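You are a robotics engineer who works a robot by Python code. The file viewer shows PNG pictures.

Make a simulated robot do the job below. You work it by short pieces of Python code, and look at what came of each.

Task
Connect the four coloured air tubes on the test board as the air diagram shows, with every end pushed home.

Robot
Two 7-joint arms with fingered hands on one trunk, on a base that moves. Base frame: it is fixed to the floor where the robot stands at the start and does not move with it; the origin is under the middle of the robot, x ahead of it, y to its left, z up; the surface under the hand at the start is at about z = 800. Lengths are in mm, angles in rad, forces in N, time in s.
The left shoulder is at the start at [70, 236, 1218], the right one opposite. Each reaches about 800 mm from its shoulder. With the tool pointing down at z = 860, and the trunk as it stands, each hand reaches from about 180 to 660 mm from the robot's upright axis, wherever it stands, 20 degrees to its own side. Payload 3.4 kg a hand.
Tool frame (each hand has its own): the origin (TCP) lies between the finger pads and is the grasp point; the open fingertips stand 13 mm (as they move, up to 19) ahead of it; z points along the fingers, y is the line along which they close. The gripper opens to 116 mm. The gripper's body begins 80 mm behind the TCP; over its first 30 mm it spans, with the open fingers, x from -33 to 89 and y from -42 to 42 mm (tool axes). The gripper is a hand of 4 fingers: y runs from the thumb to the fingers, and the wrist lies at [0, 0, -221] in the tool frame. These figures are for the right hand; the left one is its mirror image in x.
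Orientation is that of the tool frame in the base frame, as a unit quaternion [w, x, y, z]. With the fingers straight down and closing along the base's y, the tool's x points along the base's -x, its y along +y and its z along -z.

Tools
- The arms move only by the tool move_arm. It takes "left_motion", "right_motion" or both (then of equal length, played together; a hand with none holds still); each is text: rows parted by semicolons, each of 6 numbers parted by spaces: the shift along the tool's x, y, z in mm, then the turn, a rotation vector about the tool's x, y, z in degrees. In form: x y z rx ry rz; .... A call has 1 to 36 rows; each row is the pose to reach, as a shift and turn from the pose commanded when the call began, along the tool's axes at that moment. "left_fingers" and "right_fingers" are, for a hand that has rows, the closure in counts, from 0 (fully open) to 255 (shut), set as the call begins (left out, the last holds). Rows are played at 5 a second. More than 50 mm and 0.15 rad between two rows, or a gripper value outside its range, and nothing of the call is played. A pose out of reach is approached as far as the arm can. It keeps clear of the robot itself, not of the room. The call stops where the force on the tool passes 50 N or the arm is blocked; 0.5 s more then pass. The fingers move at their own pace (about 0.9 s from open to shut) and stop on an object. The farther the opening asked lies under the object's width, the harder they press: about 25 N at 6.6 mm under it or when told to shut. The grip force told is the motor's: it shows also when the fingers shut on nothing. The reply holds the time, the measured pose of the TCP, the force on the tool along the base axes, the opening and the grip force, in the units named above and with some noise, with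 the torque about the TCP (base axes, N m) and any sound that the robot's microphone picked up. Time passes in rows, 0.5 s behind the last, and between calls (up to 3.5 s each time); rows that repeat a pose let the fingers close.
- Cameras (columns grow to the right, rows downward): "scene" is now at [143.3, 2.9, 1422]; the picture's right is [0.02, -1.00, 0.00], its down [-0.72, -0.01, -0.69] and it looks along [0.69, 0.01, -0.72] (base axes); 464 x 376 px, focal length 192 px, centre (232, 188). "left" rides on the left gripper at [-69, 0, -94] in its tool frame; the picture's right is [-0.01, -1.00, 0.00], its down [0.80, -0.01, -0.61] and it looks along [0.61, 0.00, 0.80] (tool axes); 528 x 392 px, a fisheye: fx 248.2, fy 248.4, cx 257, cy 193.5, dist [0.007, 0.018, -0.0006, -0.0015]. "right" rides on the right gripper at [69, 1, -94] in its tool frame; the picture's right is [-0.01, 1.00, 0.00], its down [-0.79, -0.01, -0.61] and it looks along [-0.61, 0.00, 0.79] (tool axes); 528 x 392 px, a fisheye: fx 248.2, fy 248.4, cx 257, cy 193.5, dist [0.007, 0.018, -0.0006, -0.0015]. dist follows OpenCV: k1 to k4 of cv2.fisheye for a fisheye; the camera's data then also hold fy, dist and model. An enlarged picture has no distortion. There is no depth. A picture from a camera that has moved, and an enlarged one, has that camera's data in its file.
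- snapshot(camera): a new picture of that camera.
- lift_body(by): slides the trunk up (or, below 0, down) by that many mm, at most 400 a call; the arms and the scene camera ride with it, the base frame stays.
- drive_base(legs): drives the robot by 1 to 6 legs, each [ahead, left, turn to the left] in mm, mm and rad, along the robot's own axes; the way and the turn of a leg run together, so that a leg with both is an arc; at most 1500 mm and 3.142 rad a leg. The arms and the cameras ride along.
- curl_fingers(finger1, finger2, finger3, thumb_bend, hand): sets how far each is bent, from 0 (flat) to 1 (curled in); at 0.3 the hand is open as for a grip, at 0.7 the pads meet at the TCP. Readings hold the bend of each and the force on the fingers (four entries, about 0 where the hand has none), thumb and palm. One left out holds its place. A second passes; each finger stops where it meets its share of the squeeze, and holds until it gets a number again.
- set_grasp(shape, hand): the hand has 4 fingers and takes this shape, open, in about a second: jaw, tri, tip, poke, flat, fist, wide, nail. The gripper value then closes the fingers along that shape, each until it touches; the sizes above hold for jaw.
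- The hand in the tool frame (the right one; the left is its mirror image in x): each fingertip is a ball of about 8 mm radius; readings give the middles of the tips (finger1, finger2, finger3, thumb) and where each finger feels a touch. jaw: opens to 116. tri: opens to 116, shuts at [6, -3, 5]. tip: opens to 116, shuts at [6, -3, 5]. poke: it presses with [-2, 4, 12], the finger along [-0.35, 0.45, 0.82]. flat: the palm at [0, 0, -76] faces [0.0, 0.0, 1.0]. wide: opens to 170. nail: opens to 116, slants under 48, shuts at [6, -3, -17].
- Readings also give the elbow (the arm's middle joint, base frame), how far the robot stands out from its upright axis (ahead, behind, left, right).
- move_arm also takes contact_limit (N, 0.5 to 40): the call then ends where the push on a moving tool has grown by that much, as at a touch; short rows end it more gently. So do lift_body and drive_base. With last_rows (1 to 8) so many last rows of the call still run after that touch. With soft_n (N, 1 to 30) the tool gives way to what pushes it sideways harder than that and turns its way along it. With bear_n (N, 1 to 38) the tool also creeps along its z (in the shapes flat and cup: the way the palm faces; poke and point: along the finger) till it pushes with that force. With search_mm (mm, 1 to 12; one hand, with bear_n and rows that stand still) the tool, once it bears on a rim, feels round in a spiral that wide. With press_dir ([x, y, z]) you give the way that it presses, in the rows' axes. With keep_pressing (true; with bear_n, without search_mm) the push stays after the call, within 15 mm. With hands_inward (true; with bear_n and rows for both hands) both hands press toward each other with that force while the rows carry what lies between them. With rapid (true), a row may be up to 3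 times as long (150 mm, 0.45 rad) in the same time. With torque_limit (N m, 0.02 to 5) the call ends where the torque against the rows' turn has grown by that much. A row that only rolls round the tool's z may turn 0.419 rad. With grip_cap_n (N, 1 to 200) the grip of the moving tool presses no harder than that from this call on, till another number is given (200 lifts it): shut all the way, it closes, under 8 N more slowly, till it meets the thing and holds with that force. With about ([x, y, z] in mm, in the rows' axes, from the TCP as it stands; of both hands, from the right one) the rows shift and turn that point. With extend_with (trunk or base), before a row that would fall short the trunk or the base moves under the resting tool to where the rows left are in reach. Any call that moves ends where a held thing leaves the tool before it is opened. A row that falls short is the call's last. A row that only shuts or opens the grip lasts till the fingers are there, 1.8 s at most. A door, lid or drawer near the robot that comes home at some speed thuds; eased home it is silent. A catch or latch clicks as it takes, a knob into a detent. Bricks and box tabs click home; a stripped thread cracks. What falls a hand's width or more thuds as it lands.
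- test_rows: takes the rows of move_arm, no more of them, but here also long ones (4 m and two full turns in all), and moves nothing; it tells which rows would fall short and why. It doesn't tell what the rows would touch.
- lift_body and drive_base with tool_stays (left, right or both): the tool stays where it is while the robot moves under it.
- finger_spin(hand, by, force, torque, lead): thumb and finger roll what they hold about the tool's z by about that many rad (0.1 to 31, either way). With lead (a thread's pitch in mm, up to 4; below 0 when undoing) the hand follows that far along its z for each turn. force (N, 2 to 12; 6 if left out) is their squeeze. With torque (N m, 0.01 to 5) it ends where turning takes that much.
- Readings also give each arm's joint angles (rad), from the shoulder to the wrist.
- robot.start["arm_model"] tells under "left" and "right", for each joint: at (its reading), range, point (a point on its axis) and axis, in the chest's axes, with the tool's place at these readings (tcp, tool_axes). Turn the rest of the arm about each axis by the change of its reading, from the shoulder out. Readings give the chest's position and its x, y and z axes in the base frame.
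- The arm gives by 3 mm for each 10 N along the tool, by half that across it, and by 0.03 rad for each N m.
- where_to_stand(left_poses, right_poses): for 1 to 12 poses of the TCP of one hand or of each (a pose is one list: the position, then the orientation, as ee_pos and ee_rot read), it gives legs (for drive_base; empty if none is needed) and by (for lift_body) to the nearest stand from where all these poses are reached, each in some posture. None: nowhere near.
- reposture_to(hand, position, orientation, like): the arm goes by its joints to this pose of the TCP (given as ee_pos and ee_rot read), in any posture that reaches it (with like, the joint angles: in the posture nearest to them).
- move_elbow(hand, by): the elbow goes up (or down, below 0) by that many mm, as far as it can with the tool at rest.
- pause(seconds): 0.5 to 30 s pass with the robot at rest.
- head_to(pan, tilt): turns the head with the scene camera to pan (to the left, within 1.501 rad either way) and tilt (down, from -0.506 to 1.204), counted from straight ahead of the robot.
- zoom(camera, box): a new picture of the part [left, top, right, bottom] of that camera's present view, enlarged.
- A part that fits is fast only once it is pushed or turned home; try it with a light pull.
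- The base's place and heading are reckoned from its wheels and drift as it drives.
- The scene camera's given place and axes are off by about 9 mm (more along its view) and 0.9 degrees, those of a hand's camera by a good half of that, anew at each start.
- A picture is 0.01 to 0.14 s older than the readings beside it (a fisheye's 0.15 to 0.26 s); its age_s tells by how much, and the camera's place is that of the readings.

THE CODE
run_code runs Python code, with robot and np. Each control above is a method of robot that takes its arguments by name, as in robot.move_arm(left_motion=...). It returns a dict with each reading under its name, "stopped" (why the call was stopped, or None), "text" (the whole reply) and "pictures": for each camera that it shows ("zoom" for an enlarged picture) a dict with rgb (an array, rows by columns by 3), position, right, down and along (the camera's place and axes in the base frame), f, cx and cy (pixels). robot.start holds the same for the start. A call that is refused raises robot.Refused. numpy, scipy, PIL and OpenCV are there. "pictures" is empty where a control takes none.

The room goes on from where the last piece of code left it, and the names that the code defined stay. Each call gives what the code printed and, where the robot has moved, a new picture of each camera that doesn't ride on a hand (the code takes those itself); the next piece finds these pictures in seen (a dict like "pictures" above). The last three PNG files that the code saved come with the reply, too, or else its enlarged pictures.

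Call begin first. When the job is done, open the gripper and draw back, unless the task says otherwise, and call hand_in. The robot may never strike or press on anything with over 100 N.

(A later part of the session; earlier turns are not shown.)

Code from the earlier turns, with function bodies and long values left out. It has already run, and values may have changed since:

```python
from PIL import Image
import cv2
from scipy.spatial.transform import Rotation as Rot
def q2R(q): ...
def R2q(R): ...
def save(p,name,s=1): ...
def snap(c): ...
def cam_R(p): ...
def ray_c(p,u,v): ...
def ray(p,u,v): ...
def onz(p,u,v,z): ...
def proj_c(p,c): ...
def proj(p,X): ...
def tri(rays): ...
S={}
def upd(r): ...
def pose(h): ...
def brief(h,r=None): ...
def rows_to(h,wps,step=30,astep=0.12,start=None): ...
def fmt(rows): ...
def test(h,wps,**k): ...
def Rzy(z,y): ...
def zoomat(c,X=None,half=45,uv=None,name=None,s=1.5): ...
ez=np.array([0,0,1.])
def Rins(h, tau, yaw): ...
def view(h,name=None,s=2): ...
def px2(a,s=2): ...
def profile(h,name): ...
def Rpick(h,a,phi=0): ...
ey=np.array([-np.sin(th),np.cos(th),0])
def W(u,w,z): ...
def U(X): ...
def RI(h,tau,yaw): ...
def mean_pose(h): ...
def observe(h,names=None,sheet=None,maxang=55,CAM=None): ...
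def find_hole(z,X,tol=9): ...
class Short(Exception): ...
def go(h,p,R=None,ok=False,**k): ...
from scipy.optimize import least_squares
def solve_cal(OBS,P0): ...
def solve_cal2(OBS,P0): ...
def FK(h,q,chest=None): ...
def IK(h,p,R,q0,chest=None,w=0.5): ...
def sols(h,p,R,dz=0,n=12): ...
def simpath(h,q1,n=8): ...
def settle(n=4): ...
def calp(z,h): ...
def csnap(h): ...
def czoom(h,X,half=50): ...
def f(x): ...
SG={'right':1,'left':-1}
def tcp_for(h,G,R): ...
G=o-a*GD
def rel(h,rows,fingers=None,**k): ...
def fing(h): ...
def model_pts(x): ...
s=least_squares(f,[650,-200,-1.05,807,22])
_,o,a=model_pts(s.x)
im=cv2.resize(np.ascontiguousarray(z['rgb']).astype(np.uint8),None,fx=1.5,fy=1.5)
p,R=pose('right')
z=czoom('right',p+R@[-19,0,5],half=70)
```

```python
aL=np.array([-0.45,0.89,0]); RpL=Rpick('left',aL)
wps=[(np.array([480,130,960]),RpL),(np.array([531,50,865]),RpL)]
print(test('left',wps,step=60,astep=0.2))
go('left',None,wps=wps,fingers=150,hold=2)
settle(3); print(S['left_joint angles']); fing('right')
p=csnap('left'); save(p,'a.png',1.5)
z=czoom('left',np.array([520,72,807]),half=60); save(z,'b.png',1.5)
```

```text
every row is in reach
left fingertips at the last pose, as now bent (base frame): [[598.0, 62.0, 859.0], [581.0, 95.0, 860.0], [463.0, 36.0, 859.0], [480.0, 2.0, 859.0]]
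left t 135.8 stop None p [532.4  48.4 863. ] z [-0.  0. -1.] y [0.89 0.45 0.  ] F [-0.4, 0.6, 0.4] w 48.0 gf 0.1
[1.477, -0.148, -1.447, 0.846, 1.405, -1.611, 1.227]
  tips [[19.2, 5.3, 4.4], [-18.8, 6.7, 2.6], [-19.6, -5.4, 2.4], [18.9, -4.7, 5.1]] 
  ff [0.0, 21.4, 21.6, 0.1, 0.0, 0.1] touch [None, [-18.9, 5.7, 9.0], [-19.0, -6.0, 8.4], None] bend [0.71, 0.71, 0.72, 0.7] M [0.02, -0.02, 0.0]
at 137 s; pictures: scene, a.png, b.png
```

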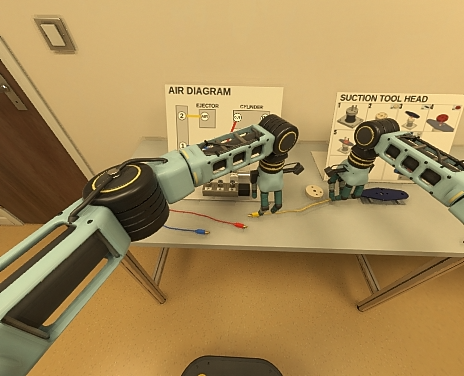

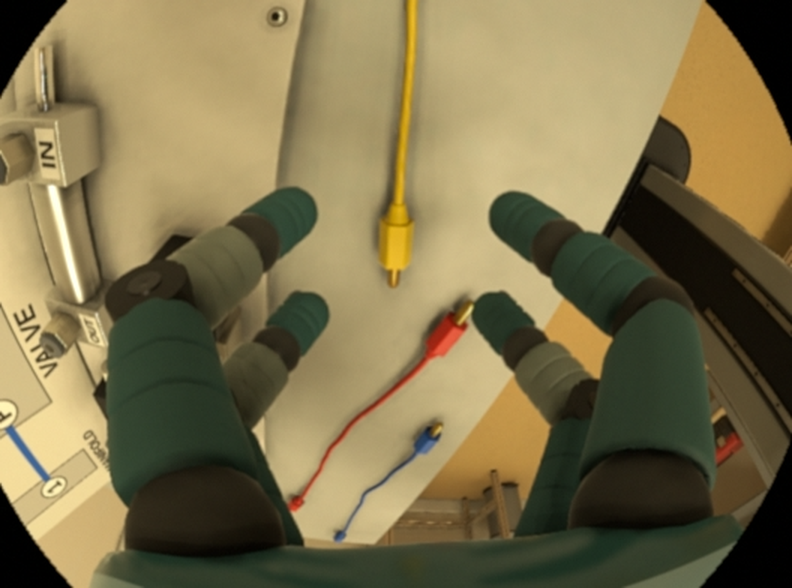

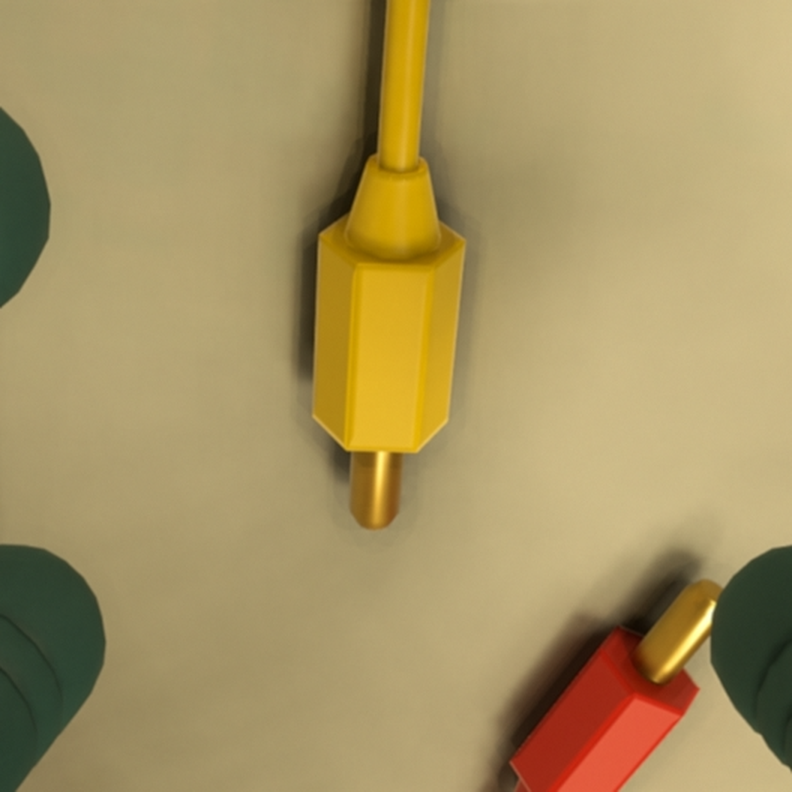

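```python
ZT=800.6
def fit_lying(z,pts,x0,s=1.5):
    def mp(x):
        X,Y,yaw,Z=x; a=np.array([np.cos(yaw),np.sin(yaw),0]); b=np.cross(ez,a); o=np.array([X,Y,Z])
        return [o+a*t+7.5*(b*np.cos(np.radians(an))+ez*np.sin(np.radians(an))) for t in(-22.2,0) for an in(180,120,60,0)],o,a
    def f(x): return np.r_[np.concatenate([proj(z,X)-px2(uv,s) for X,uv in zip(mp(x)[0],pts) if uv is not None]),(x[3]-807)*1.0]
    r=least_squares(f,x0); _,o,a=mp(r.x); print('front face',o,'yaw',np.degrees(r.x[2]),'res',np.abs(r.fun).max()); return o,a
o,a=fit_lying(z,[(319,235),(357,265),(433,267),(466,240),(313,415),(346,450),(415,452),(447,420)],[515,80,2.0,807])
def straddle(h,o,a,GD=13.5,name='a.png',open_=183):
    R=Rpick(h,a); G=o-a*GD; G[2]=807; T=tcp_for(h,G,R)
    go(h,T+[0,0,20],R,fingers=open_,hold=2,quiet=True); settle(3)
    go(h,T+[0,0,12],R,hold=1,quiet=True); settle(3); print('off',pose(h)[0]-T)
    go(h,T+[0,0,-3],R,step=1.5,contact_limit=3,quiet=True); print(S['stopped'])
    settle(3); print(pose(h)[0]-T,S[h+'_Fm']); fing(h)
    z=czoom(h,G,half=70); save(z,name,1.5); return z
z=straddle('left',o,a)
```

```text
front face [519.69  75.13 805.74] yaw 114.65053736431399 res 1.2607392488749838
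off [ 0.42  0.61 13.67]
stopped in row 10 (left hand): the force on the tool changed by as much as was asked; the commanded pose now lies on the row's line, as far along as the tool got
[-1.95 -2.23  2.9 ] [0.09 0.23 0.09]
  tips [[-19.2, 23.7, 4.0], [18.7, 23.8, 5.7], [19.5, -24.2, 5.0], [-19.2, -23.3, 4.3]] 
  ff [0.0, 0.0, 0.1, 0.0, 0.1, 0.1] touch None bend [0.59, 0.59, 0.59, 0.59] M [0.02, 0.01, -0.06]
at 148 s; pictures: scene, a.png
```

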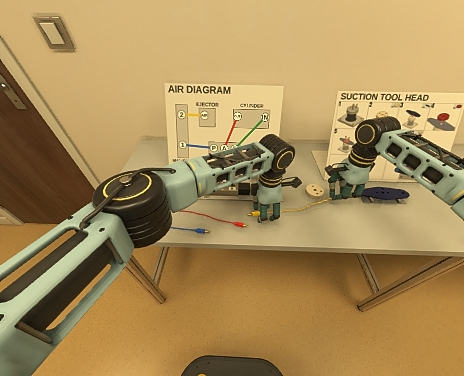

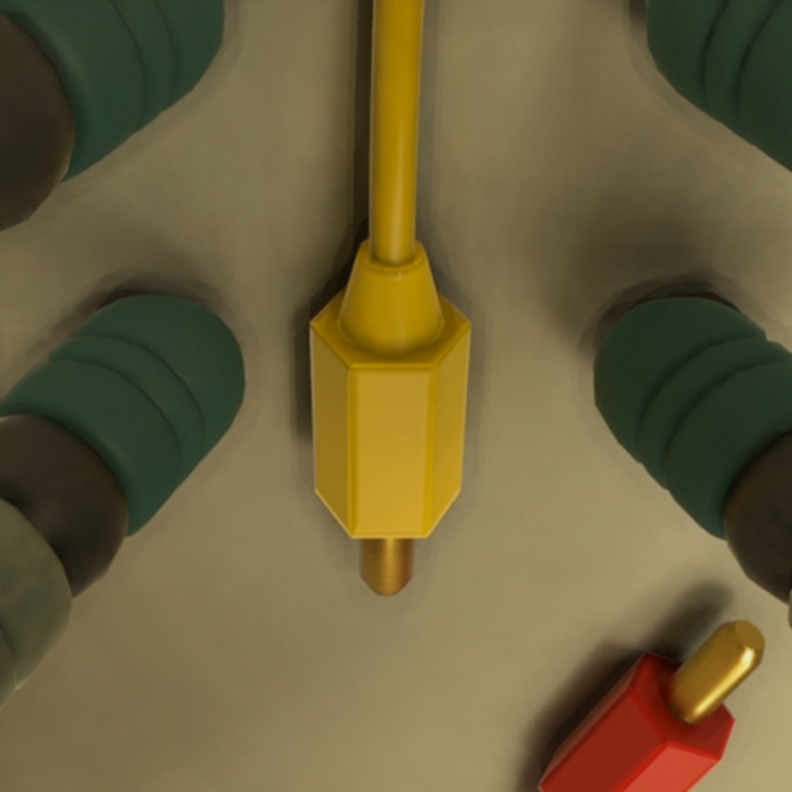

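```python
rel('left',[[0,2.8,0,0,0,0]]*3)
rel('left',[[0,0,0.7,0,0,0]]*2)
rel('left',[[0,0,0,0,0,0]]*8,fingers=255); fing('left')
```

```text
left t 148.6 stop None p [533.7  45.2 813.2] z [ 0.   -0.01 -1.  ] y [ 0.91  0.42 -0.  ] F [0.1, 0.2, 2.2] w 32.5 gf 0.0
left t 149.3 stop None p [534.   45.2 813.4] z [ 0.   -0.01 -1.  ] y [ 0.91  0.42 -0.  ] F [-0.8, -0.2, 3.0] w 32.5 gf 0.0
left t 152.0 stop None p [532.6  45.6 815.1] z [ 0. -0. -1.] y [ 0.91  0.42 -0.  ] F [0.3, 0.6, 6.1] w 0.0 gf 4.7
  tips [[-19.0, 8.4, 6.2], [18.9, 12.0, 3.9], [19.4, -11.0, 4.5], [-19.1, -4.2, 6.3]] 
  ff [0.0, 6.0, 4.6, 0.0, 0.0, 0.1] touch [None, [19.3, 6.9, 7.2], [18.4, -6.0, 7.4], None] bend [0.69, 0.67, 0.68, 0.7] M [0.06, -0.01, -0.03]
at 152 s; pictures: scene
```

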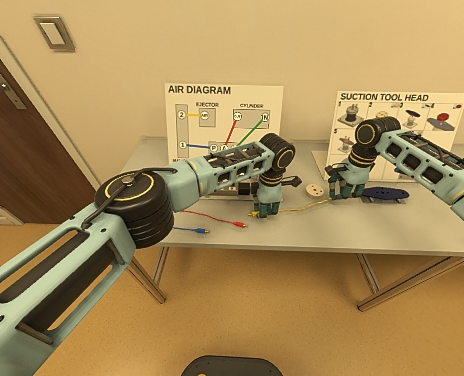

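```python
rel('left',[[-d*0.2,0,-d,0,0,0] for d in (3,7,12,18,25,25,25)]); fing('left')
settle(4); fing('left'); brief('left')
def look_held(h,name,half=70):
    p,R=pose(h); z=czoom(h,p+R@[-22*SG[h],0,8],half=half); save(z,name,1.5); return z
z=look_held('left','a.png'); z=look_held('right','b.png')
z2=zoomat('scene',(pose('left')[0]+pose('right')[0])/2,half=70,name='c.png')
```

```text
left t 154.1 stop None p [534.9  39.1 838.2] z [-0. -0. -1.] y [ 0.91  0.42 -0.  ] F [-0.2, 1.0, 0.1] w 0.0 gf 15.2
  tips [[-19.0, 8.4, 6.2], [18.9, 6.5, 1.8], [19.5, -4.8, 2.3], [-18.4, -2.9, 6.0]] 
  ff [0.1, 0.0, 0.0, 0.1, 0.0, 0.1] touch [None, [19.3, 6.9, 7.2], [18.4, -6.0, 7.4], None] bend [0.7, 0.72, 0.72, 0.7] M [0.01, 0.03, 0.0]
  tips [[-18.6, 7.4, 6.0], [18.7, 4.3, 2.1], [19.8, -3.4, 1.7], [-19.6, -3.2, 3.5]] 
  ff [0.0, 0.1, 0.0, 0.0, 0.1, 0.0] touch [None, [19.3, 6.9, 7.2], [18.4, -6.0, 7.4], None] bend [0.7, 0.72, 0.72, 0.7] M [-0.01, 0.01, -0.01]
left t 156.2 stop None p [534.9  39.1 838.1] z [-0. -0. -1.] y [ 0.91  0.42 -0.  ] F [0.5, 1.1, 0.2] w 0.0 gf 24.4
at 156 s; pictures: scene, a.png, b.png, c.png
```

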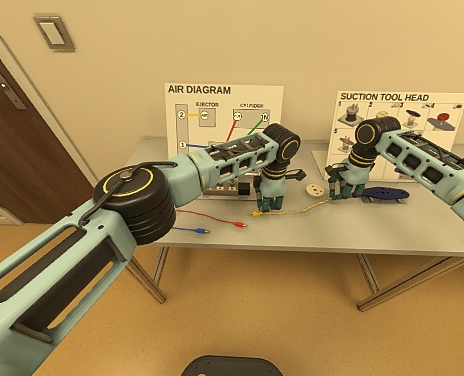

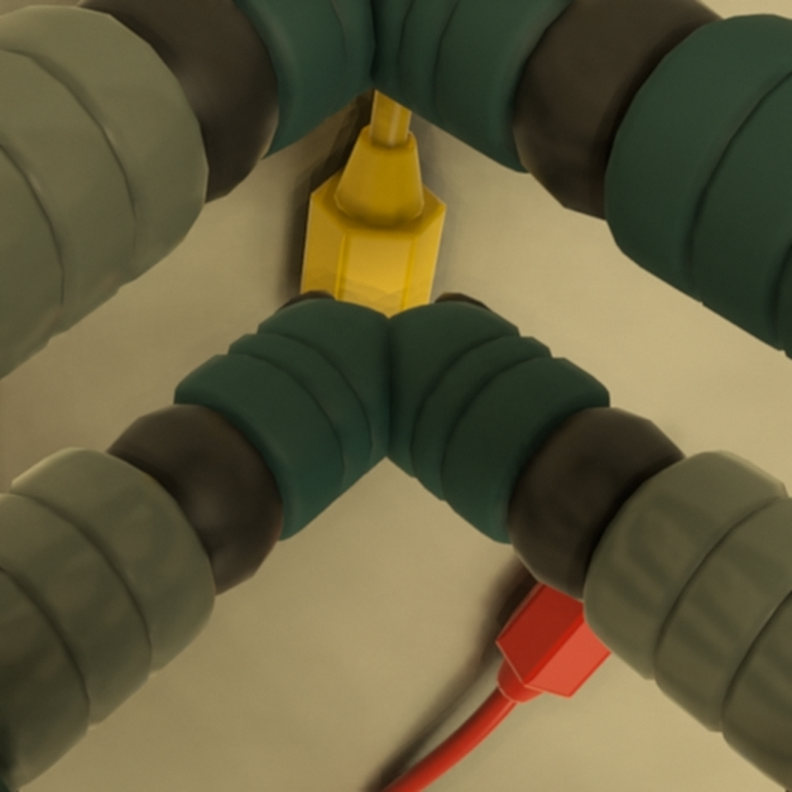

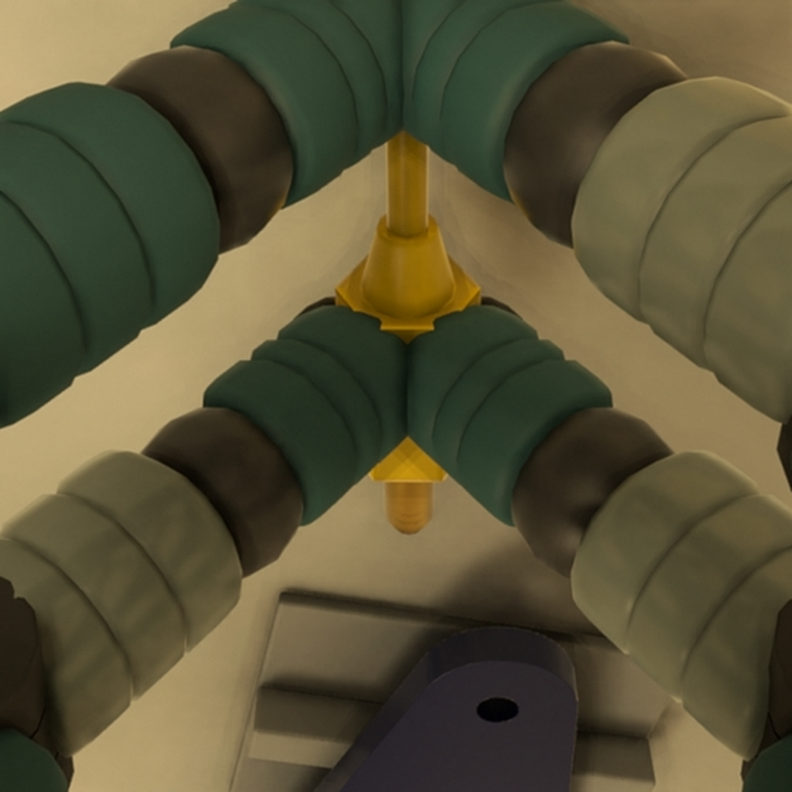

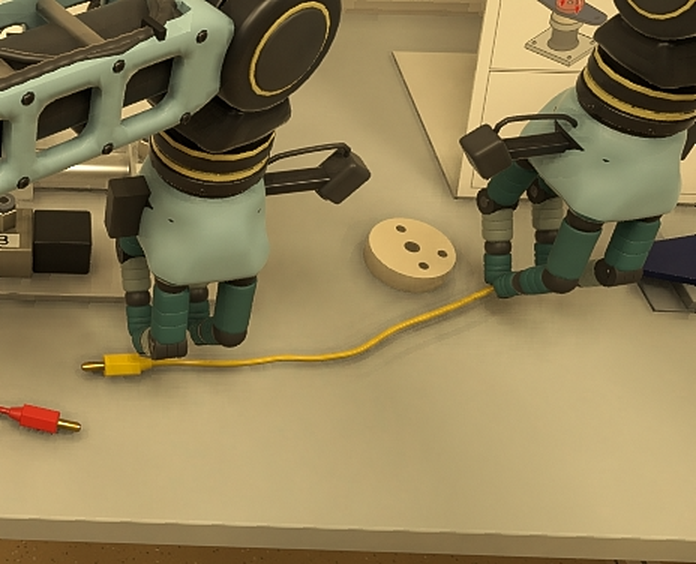

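```python
rel('left',[[0,0,-20,0,0,0],[0,0,-40,0,0,0]],fingers=183)
upd(robot.set_grasp(shape='nail',hand='left'))
rel('left',[[0,0,0,0,0,0]]*4+[[0,0,15,0,0,0]]+[[0,0,30,0,0,0]]*3,fingers=195); fing('left')
settle(3)
z=czoom('left',np.array([524,64,807]),half=70); save(z,'a.png',1.5)
z2=zoomat('scene',pose('left')[0]+[0,0,20],half=40,name='c.png')
```

```text
left t 157.1 stop None p [536.3  40.2 877.9] z [-0. -0. -1.] y [ 0.91  0.42 -0.  ] F [0.3, 0.6, 0.9] w 32.4 gf 0.1
left t 161.0 stop None p [536.2  38.7 849.2] z [-0. -0. -1.] y [ 0.91  0.42 -0.  ] F [0.6, 0.0, -0.5] w 26.6 gf 0.1
  tips [[-19.0, 21.9, -17.6], [19.0, 21.8, -16.6], [19.3, -21.2, -17.5], [-18.9, -20.6, -17.1]] 
  ff [0.1, 0.1, 0.0, 0.1, 0.0, 0.1] touch [None, [19.3, 6.9, 7.2], [18.4, -6.0, 7.4], None] bend [0.65, 0.65, 0.65, 0.48] M [-0.01, -0.02, -0.02]
at 163 s; pictures: scene, a.png, c.png
```

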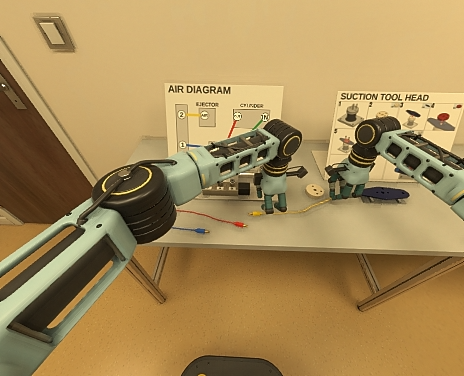

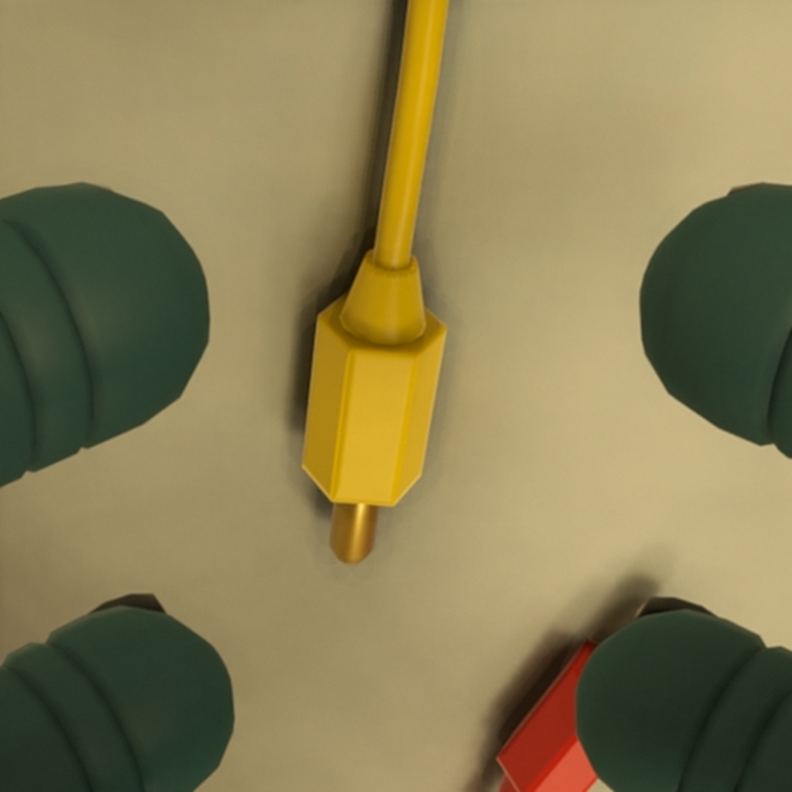

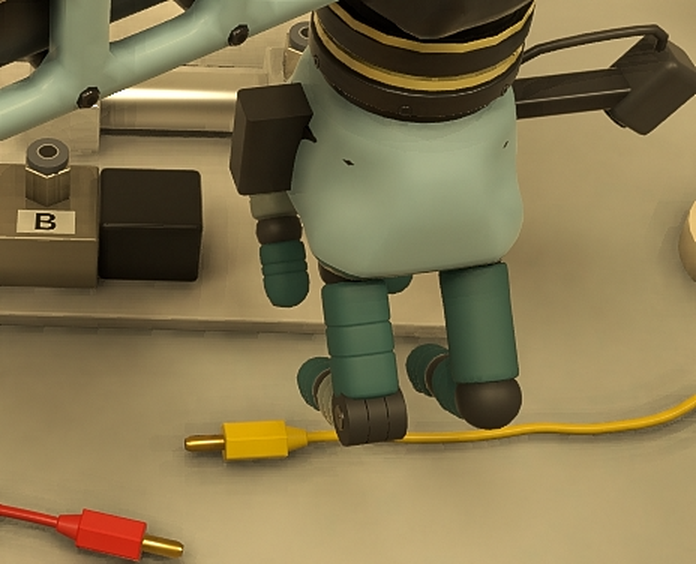

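```python
o,a=fit_lying(z,[(318,314),(351,348),(416,353),(448,325),(302,465),(331,502),(393,505),(421,474)],[515,80,2.0,807])
def servo(h,p,R,n=2,tol=0.4,verbose=False):
    # correct what is left between the averaged measured pose and the target by small relative moves
    for i in range(n):
        settle(3); pm,Rm=pose(h); d=Rm.T@(p-pm); rv=np.degrees(Rot.from_matrix(Rm.T@R).as_rotvec())
        if verbose: print('  servo err',d,rv)
        if np.linalg.norm(d)<tol and np.linalg.norm(rv)<0.5: return
        upd(robot.move_arm(**{h+'_motion':fmt([np.r_[d,rv]]*2)}))
    settle(3)
def straddle(h,o,a,GD=13.5,name='a.png',open_=195,tz=-17.3):
    R=Rpick(h,a); G=o-a*GD; G[2]=ZT+9; T=G-R@np.array([-19*SG[h],0,tz])
    go(h,T+[0,0,20],R,fingers=open_,hold=2,quiet=True,step=15)
    servo(h,T+[0,0,17],R); print('off',pose(h)[0]-T)
    upd(robot.move_arm(**{h+'_motion':fmt([[0,0,d,0,0,0] for d in np.r_[3,6,9,12,np.arange(13,23,1.)]])},contact_limit=3)); print(S['stopped'])
    settle(3); print(pose(h)[0]-T,S[h+'_Fm']); fing(h)
    z=czoom(h,G,half=80); save(z,name,1.5); return z
z=straddle('left',o,a)
z2=zoomat('scene',pose('left')[0]+[0,0,20],half=40,name='c.png')
```

```text
front face [522.17  75.35 806.55] yaw 109.35223628579423 res 1.1335940287115704
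off [-0.31 -0.95 17.27]
stopped in row 14 (left hand): the force on the tool changed by as much as was asked; the commanded pose now lies on the row's line, as far along as the tool got
[ 0.16 -0.69  0.2 ] [-0.11  0.07  0.03]
  tips [[-19.0, 21.9, -17.6], [19.0, 21.8, -16.6], [19.3, -21.2, -17.5], [-19.2, -21.9, -16.5]] 
  ff [0.0, 0.1, 0.1, 0.0, 0.0, 0.0] touch [None, [19.3, 6.9, 7.2], [18.4, -6.0, 7.4], None] bend [0.65, 0.65, 0.65, 0.48] M [0.02, 0.01, -0.01]
at 175 s; pictures: scene, a.png, c.png
```

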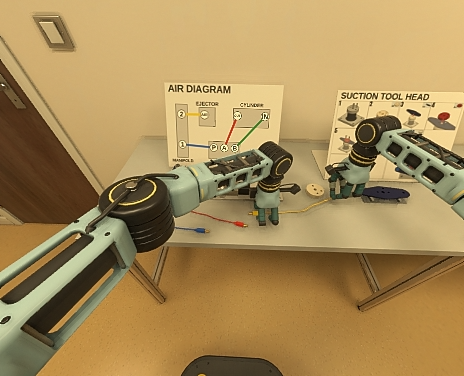

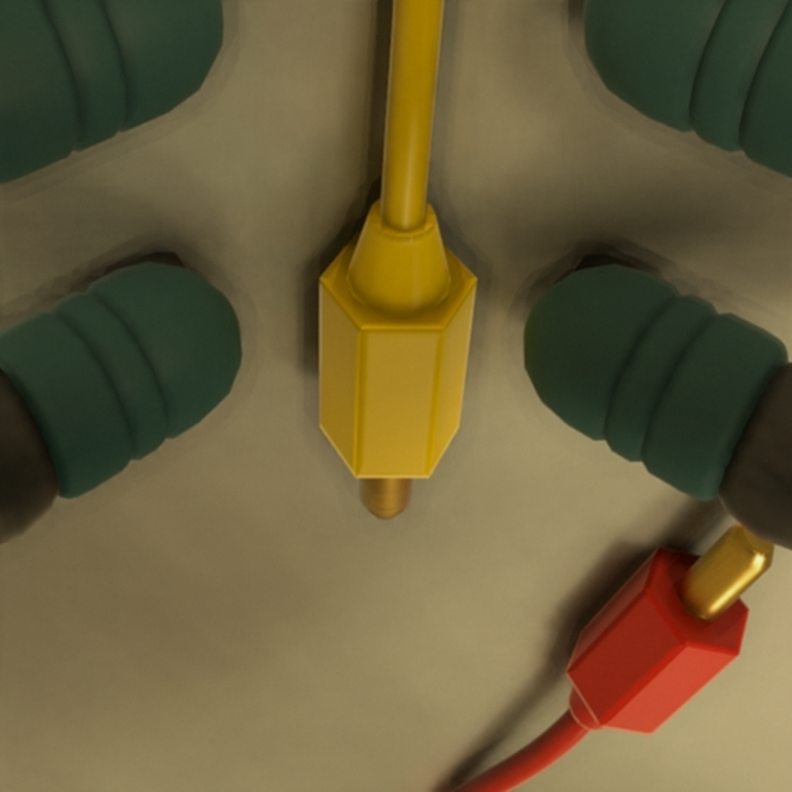

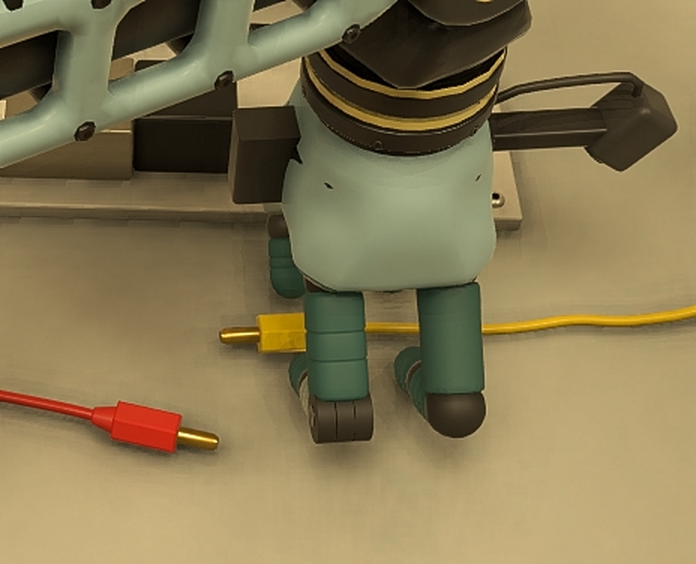

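```python
rel('left',[[0,-1.1,0,0,0,0]]*2)
rel('left',[[0,0,0,0,0,0]]*4,bear_n=3)
rel('left',[[0,0,0,0,0,0]]*12,bear_n=3,fingers=255,grip_cap_n=5); fing('left')
def look_held(h,name,half=70,tz=-15):
    p,R=pose(h); z=czoom(h,p+R@[-22*SG[h],0,tz],half=half); save(z,name,1.5); return z
z=look_held('left','a.png',80)
```

```text
left t 175.1 stop None p [531.4  45.1 792.4] z [ 0. -0. -1.] y [0.94 0.33 0.  ] F [0.5, -0.4, 0.8] w 27.6 gf 0.0
left t 176.4 stop None p [531.8  45.  792.2] z [ 0. -0. -1.] y [0.94 0.33 0.  ] F [-0.8, -0.1, 2.3] w 27.7 gf 0.1
left t 179.0 stop None p [532.6  43.3 791.3] z [ 0. -0. -1.] y [0.94 0.33 0.  ] F [-1.9, -0.4, 4.2] w 2.5 gf 5.3
  tips [[-18.9, 8.0, -17.1], [19.0, 13.1, -17.3], [19.6, -13.0, -18.0], [-19.1, -7.2, -16.4]] 
  ff [2.1, 3.6, 4.2, 0.0, 0.0, 0.1] touch [[-16.9, 4.1, -9.9], [18.4, 6.9, -15.2], [18.9, -8.4, -14.9], None] bend [0.75, 0.72, 0.72, 0.54] M [0.01, -0.01, 0.01]
at 179 s; pictures: scene, a.png
```

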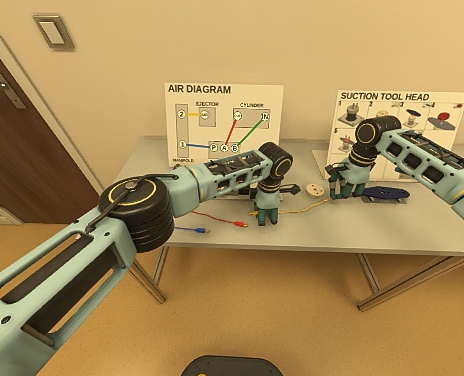

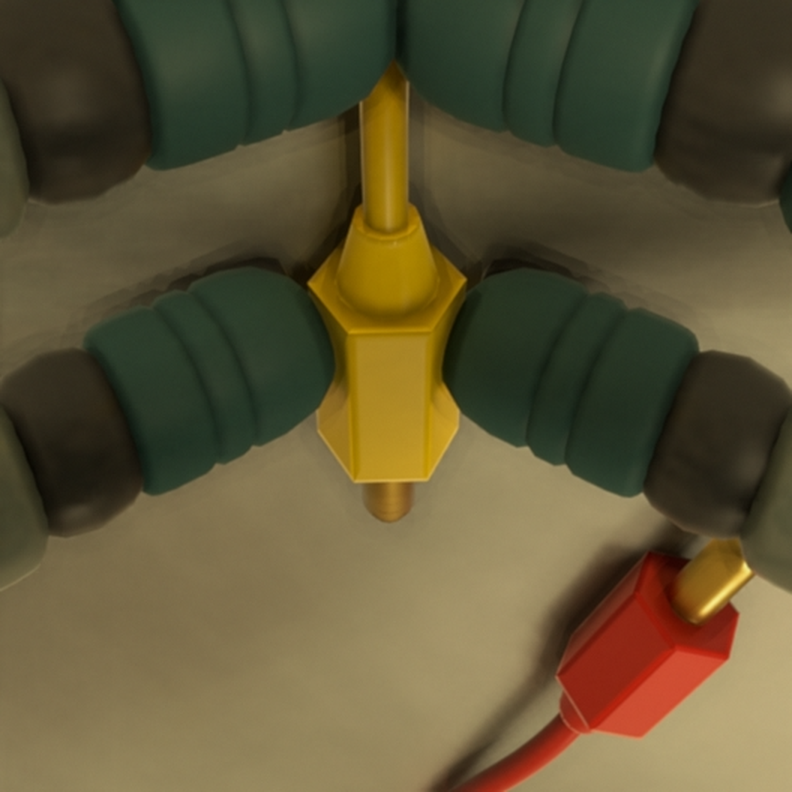

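```python
rel('left',[[-d*0.15,0,-d,0,0,0] for d in (8,16,24,32,32,32)]); fing('left')
settle(4); fing('left'); brief('left')
z=look_held('left','a.png',80)
z2=zoomat('scene',(pose('left')[0]+pose('right')[0])/2,half=70,name='c.png')
```

```text
left t 180.4 stop None p [533.5  40.1 821.3] z [ 0. -0. -1.] y [0.94 0.33 0.  ] F [-0.2, 0.0, -0.8] w 1.5 gf 4.7
  tips [[-18.9, 8.0, -17.1], [19.1, 11.3, -19.0], [19.1, -10.8, -19.1], [-17.9, -6.9, -17.8]] 
  ff [0.0, 1.1, 0.9, 0.0, 0.0, 0.1] touch [None, [15.6, 6.9, -11.9], [16.7, -6.1, -13.8], None] bend [0.75, 0.74, 0.74, 0.54] M [0.01, -0.02, -0.02]
  tips [[-18.9, 8.0, -17.1], [19.1, 11.3, -19.0], [19.1, -10.8, -19.1], [-17.9, -6.9, -17.8]] 
  ff [0.0, 1.0, 0.9, 0.0, 0.0, 0.1] touch [None, [15.8, 7.4, -12.8], [15.8, -6.4, -14.0], None] bend [0.75, 0.74, 0.74, 0.54] M [0.0, 0.02, -0.02]
left t 182.4 stop None p [533.5   40.   821.33] z [ 0. -0. -1.] y [0.94 0.33 0.  ] F [0.0, -0.1, -0.1] w 1.5 gf 4.8
at 182 s; pictures: scene, a.png, c.png
```

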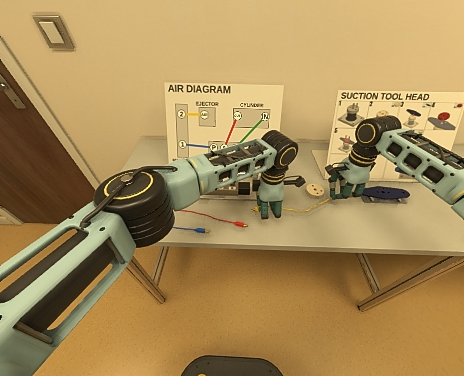

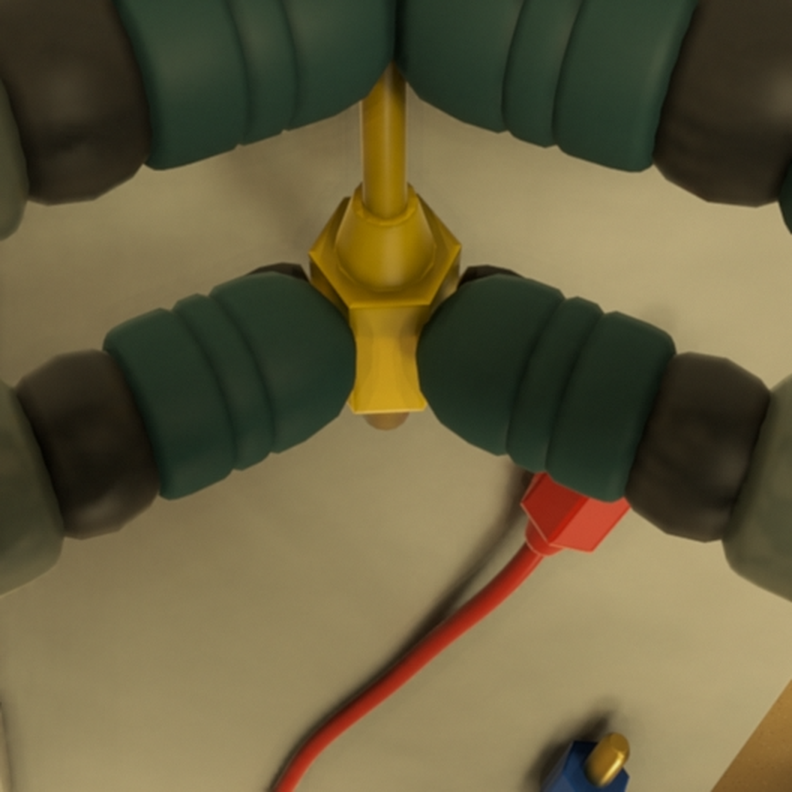

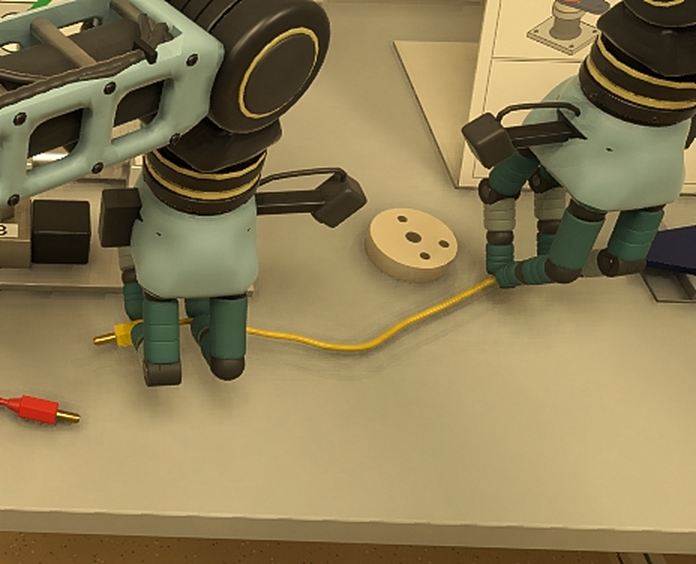

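```python
for cap in (9,14,25):
    r=rel('left',[[0,0,0,0,0,0]]*8,grip_cap_n=cap,fingers=255); fing('left')
    z=look_held('left','c%d.png'%cap,80)
    if r['stopped'] or S['left_finger forces'][1]<0.4: break
```

```text
left t 184.1 stop None p [533.5  40.  821.3] z [ 0. -0. -1.] y [0.94 0.33 0.  ] F [0.6, -0.9, 0.5] w 0.7 gf 9.7
  tips [[-18.9, 8.0, -17.1], [18.6, 10.2, -18.8], [18.9, -9.7, -20.2], [-18.8, -6.1, -16.4]] 
  ff [0.0, 4.1, 4.1, 0.1, 0.1, 0.0] touch [None, [14.9, 7.2, -11.3], [14.8, -6.0, -11.8], None] bend [0.75, 0.74, 0.74, 0.54] M [-0.03, -0.01, 0.06]
left t 185.8 stop None p [533.5  40.  821.3] z [ 0. -0. -1.] y [0.94 0.33 0.  ] F [-1.0, -0.3, -0.8] w 0.1 gf 14.2
  tips [[-18.8, 6.6, -17.8], [18.6, 10.2, -18.8], [19.1, -9.0, -19.2], [-19.3, -6.4, -18.6]] 
  ff [0.1, 8.6, 8.8, 0.0, 0.0, 0.0] touch [None, [15.6, 7.0, -9.7], [15.3, -5.1, -11.2], None] bend [0.76, 0.74, 0.75, 0.55] M [0.0, 0.0, -0.01]
left t 187.5 stop None p [533.5  40.  821.3] z [ 0. -0. -1.] y [0.94 0.33 0.  ] F [0.1, -0.4, 0.6] w 0.1 gf 24.8
  tips [[-19.3, 6.0, -18.7], [18.9, 10.3, -17.9], [19.1, -9.0, -19.2], [-18.8, -4.6, -17.8]] 
  ff [0.1, 17.4, 17.7, 0.0, 0.0, 0.0] touch [None, [14.9, 7.3, -10.1], [14.9, -5.9, -11.4], None] bend [0.77, 0.74, 0.75, 0.55] M [0.0, 0.02, 0.0]
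at 188 s; pictures: scene, c9.png, c14.png, c25.png
```

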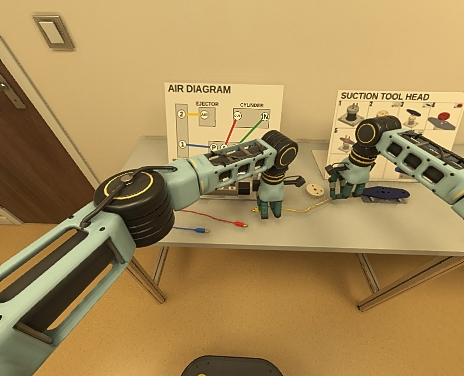

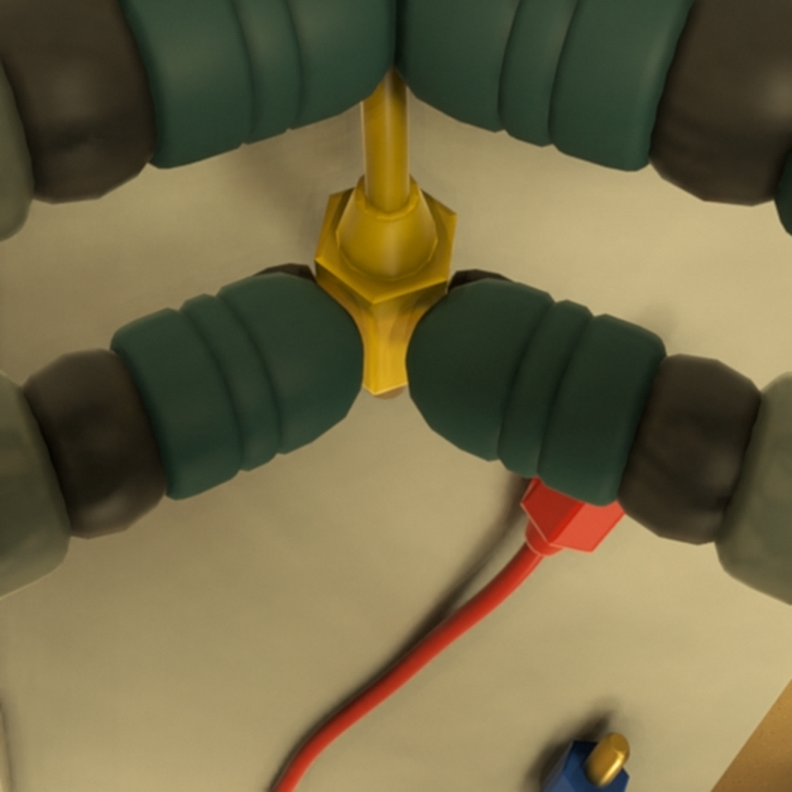

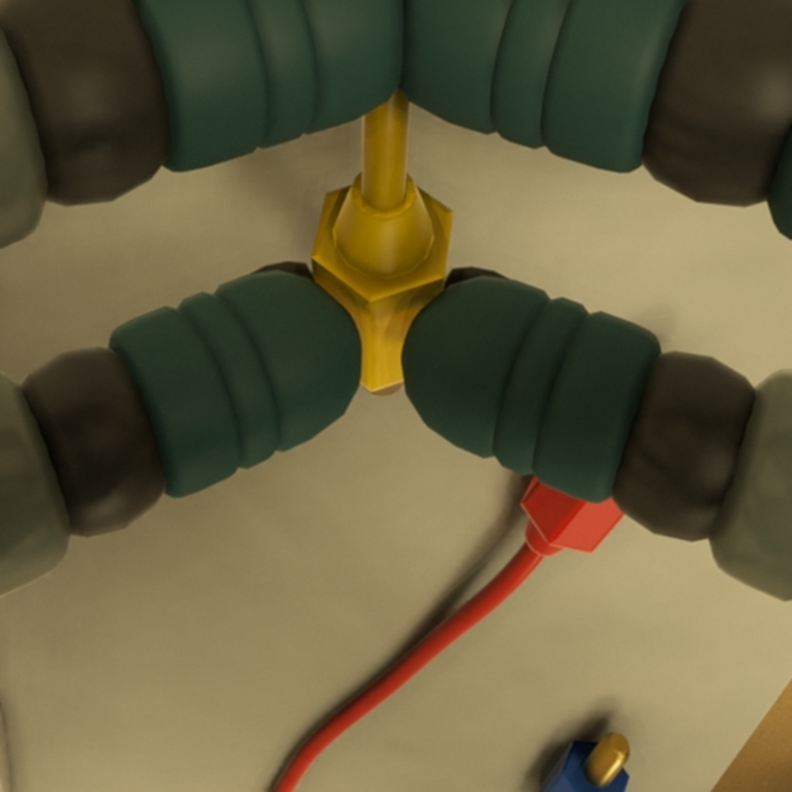

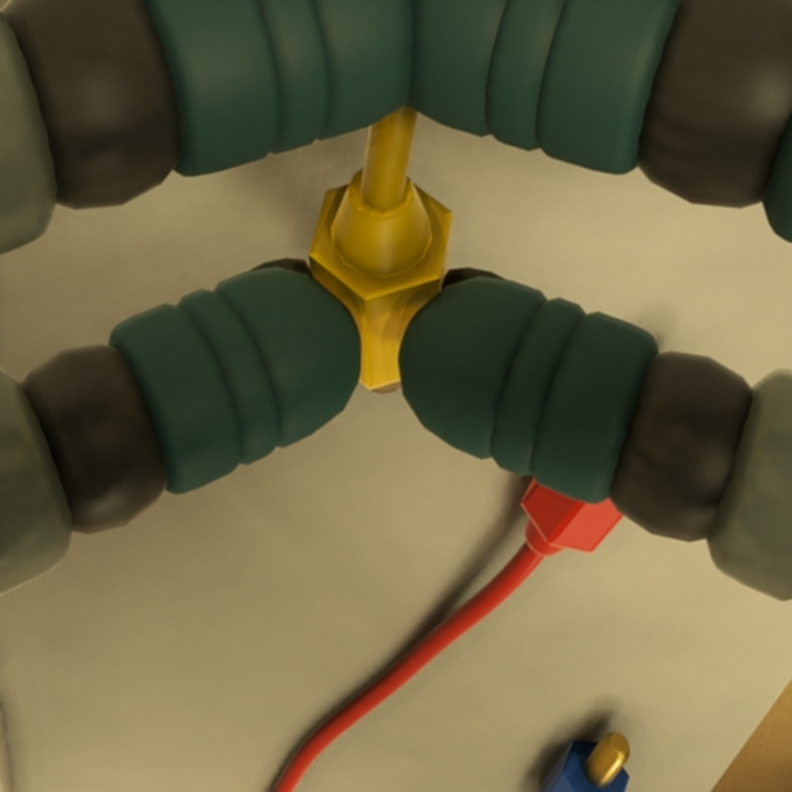

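```python
GP={'left':np.array([19,0,-11.]),'right':np.array([-19,0,10.])}
def gpos(h): p,R=pose(h); return p+R@GP[h]
def rows2(wl,wr,step=25,astep=0.1):
    # waypoints: (grasp point, R) lists of equal length
    st={h:pose(h) for h in GP}; cur={h:(gpos(h),st[h][1]) for h in GP}; rows={h:[] for h in GP}
    for a,b in zip(wl,wr):
        tg={'left':a,'right':b}
        for h in tg:
            if tg[h] is None: tg[h]=cur[h]
            elif tg[h][1] is None: tg[h]=(tg[h][0],cur[h][1])
        rv={h:Rot.from_matrix(cur[h][1].T@tg[h][1]).as_rotvec() for h in GP}
        n=int(max([1]+[np.ceil(np.linalg.norm(tg[h][0]-cur[h][0])/step) for h in GP]+[np.ceil(np.linalg.norm(rv[h])/astep) for h in GP]))
        for i in range(1,n+1):
            for h in GP:
                g=cur[h][0]+(tg[h][0]-cur[h][0])*i/n; R=cur[h][1]@Rot.from_rotvec(rv[h]*i/n).as_matrix(); p=g-R@GP[h]
                p0,R0=st[h]; rows[h].append(np.r_[R0.T@(p-p0),np.degrees(Rot.from_matrix(R0.T@R).as_rotvec())])
        cur=tg
    return rows
def test2(wl,wr,**k):
    rows=rows2(wl,wr,**k); print(len(rows['left']),'rows')
    t=robot.test_rows(left_motion=fmt(rows['left']),right_motion=fmt(rows['right']))['text']
    print('\n'.join(l for l in t.split('\n') if 'fingertips' not in l)); return 'fall short' not in t
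def go2(wl,wr,hold=1,step=25,astep=0.1,**k):
    rows=rows2(wl,wr,step,astep)
    for h in rows: rows[h]+=[rows[h][-1]]*hold
    r=upd(robot.move_arm(left_motion=fmt(rows['left']),right_motion=fmt(rows['right']),**k))
    for h in GP: print(h,'G',U(gpos(h)),'q',S[h+'_joint angles'],'F',S[h+'_contact_force'],'ff',S[h+'_finger forces'][:4],'elb',U(np.array(S[h+'_elbow'])))
    for l in r['text'].split('\n'):
        if not l.startswith(('left_','right_','time_s','trunk','robot x','stands','chest','head pan','left joints','right joints')): print('  >>',l)
    if r['stopped'] or 'out of reach' in r['text']: raise Short(r['stopped'])
    return r
print(U(gpos('left')),U(gpos('right')))
wl=[(W(520,-40,900),None),(W(530,60,940),RI('left',60,-70)),(W(560,150,940),RI('left',25,-50))]
wr=[(W(575,-305,900),None),(W(550,-190,940),RI('right',45,80)),(W(560,-40,940),RI('right',3,55))]
test2(wl,wr)
```

```text
[527.   -59.53 832.22] [ 594.25 -333.72  829.15]
22 rows
every row is in reach
at 188 s; pictures: scene
```

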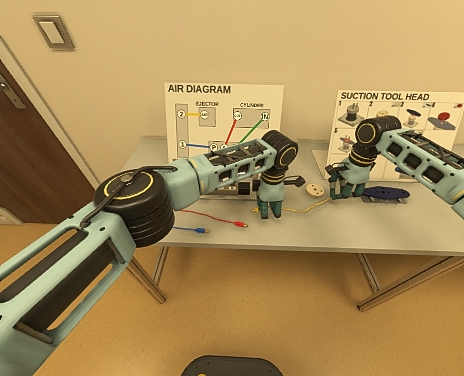

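```python
go2(wl[:2],wr[:2],step=15,astep=0.08)
z2=zoomat('scene',(gpos('left')+gpos('right'))/2,half=90,name='a.png')
go2(wl[2:],wr[2:],step=15,astep=0.08)
settle(3)
z2=zoomat('scene',(gpos('left')+gpos('right'))/2,half=70,name='b.png',s=2)
save(csnap('left'),'l.png'); 
a_=np.hstack([csnap('left')['rgb'],csnap('right')['rgb']]); Image.fromarray(a_.astype(np.uint8)).resize((1584,588),Image.LANCZOS).save('c.png')
import os; os.remove('l.png')
```

```text
left G [529.69  61.29 940.83] q [1.412, 0.616, -1.248, 1.625, 1.583, -1.297, 1.312] F [-0.1, 0.3, -1.3] ff [0.0, 16.8, 17.2, 0.0] elb [ 304.92  372.61 1068.5 ]
right G [ 550.18 -191.2   939.57] q [1.213, 0.953, -0.993, 1.497, 1.963, -1.342, 0.642] F [-0.7, 0.7, -0.2] ff [0.0, 21.7, 22.1, 0.0] elb [ 244.32 -445.43 1048.8 ]
left G [561.52 149.71 940.  ] q [1.018, 1.117, -1.077, 1.92, 1.6, -0.518, 1.288] F [0.3, -0.4, 0.6] ff [0.1, 16.9, 17.1, 0.0] elb [ 196.22  468.29 1033.1 ]
right G [558.48 -39.18 940.17] q [0.744, 0.93, -0.991, 1.939, 1.885, -0.136, 0.782] F [0.1, -0.4, 0.0] ff [0.0, 0.0, 0.0, 0.0] elb [ 206.22 -440.72  973.5 ]
at 197 s; pictures: scene, a.png, b.png, c.png
```

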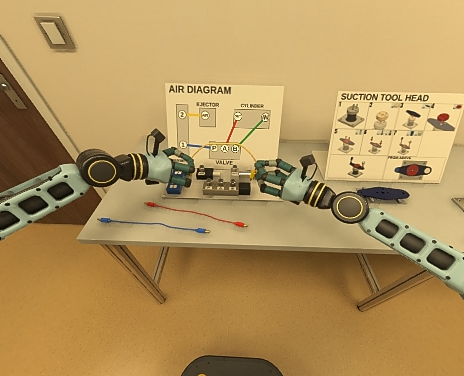

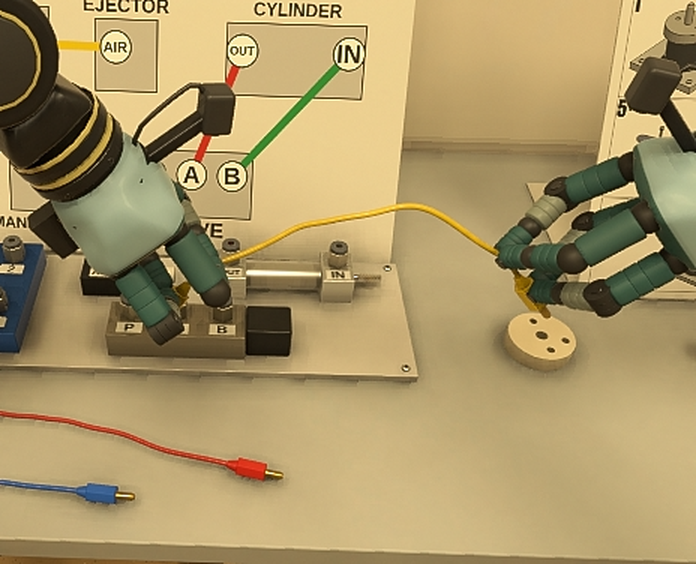

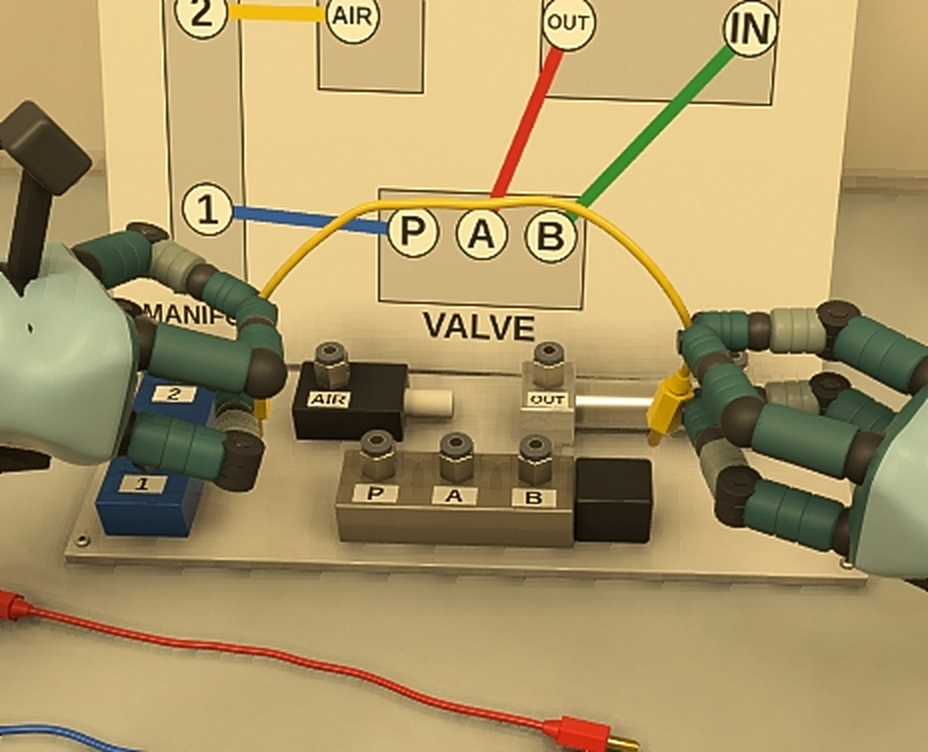

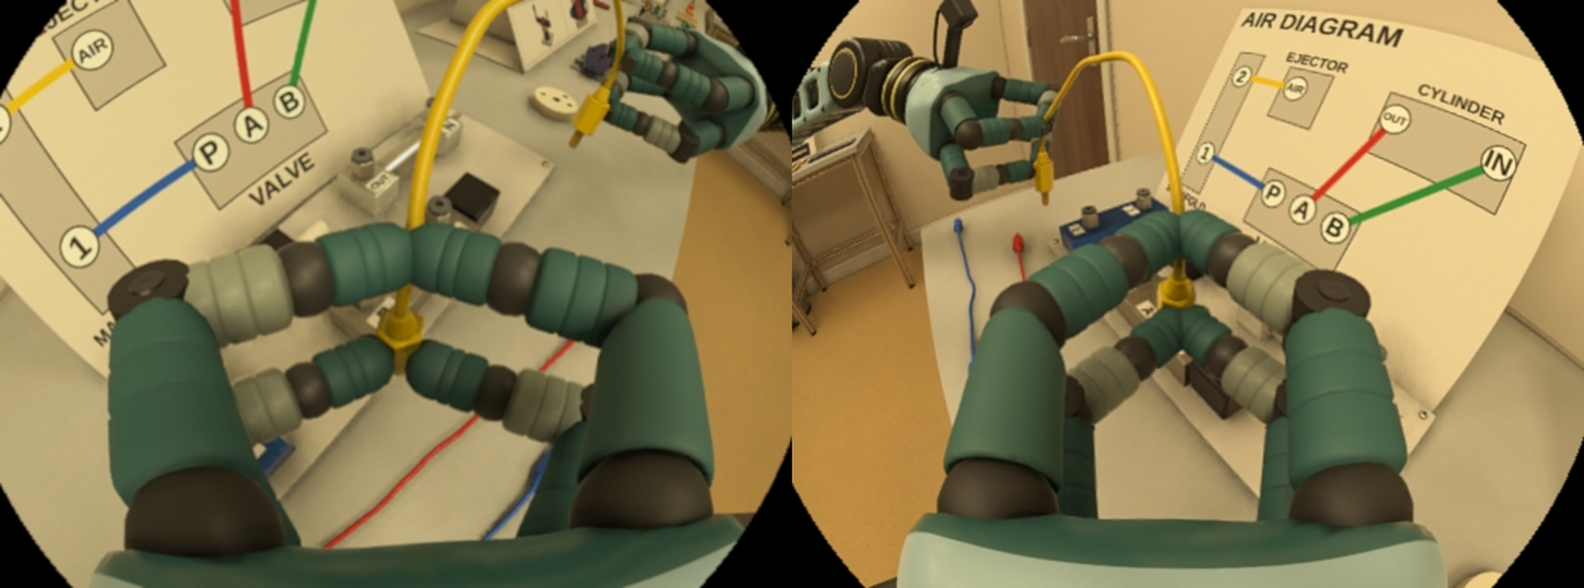

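```python
zl=czoom('left',gpos('left'),half=60); save(zl,'a.png',1.5)
zr=czoom('right',gpos('left')-[0,0,5],half=35); save(zr,'b.png',1.5)
zr2=czoom('left',gpos('right')+ey*10,half=45); save(zr2,'c.png',1.5)
for z in(zl,zr): print(z['f'],z['cx'],z['cy'],z['along'])
```

```text
1024.9 209.1 73.4 [ 0.37 -0.29 -0.88]
1481.5 872.0 760.4 [ 0.28  0.71 -0.65]
at 197 s; pictures: a.png, b.png, c.png
```

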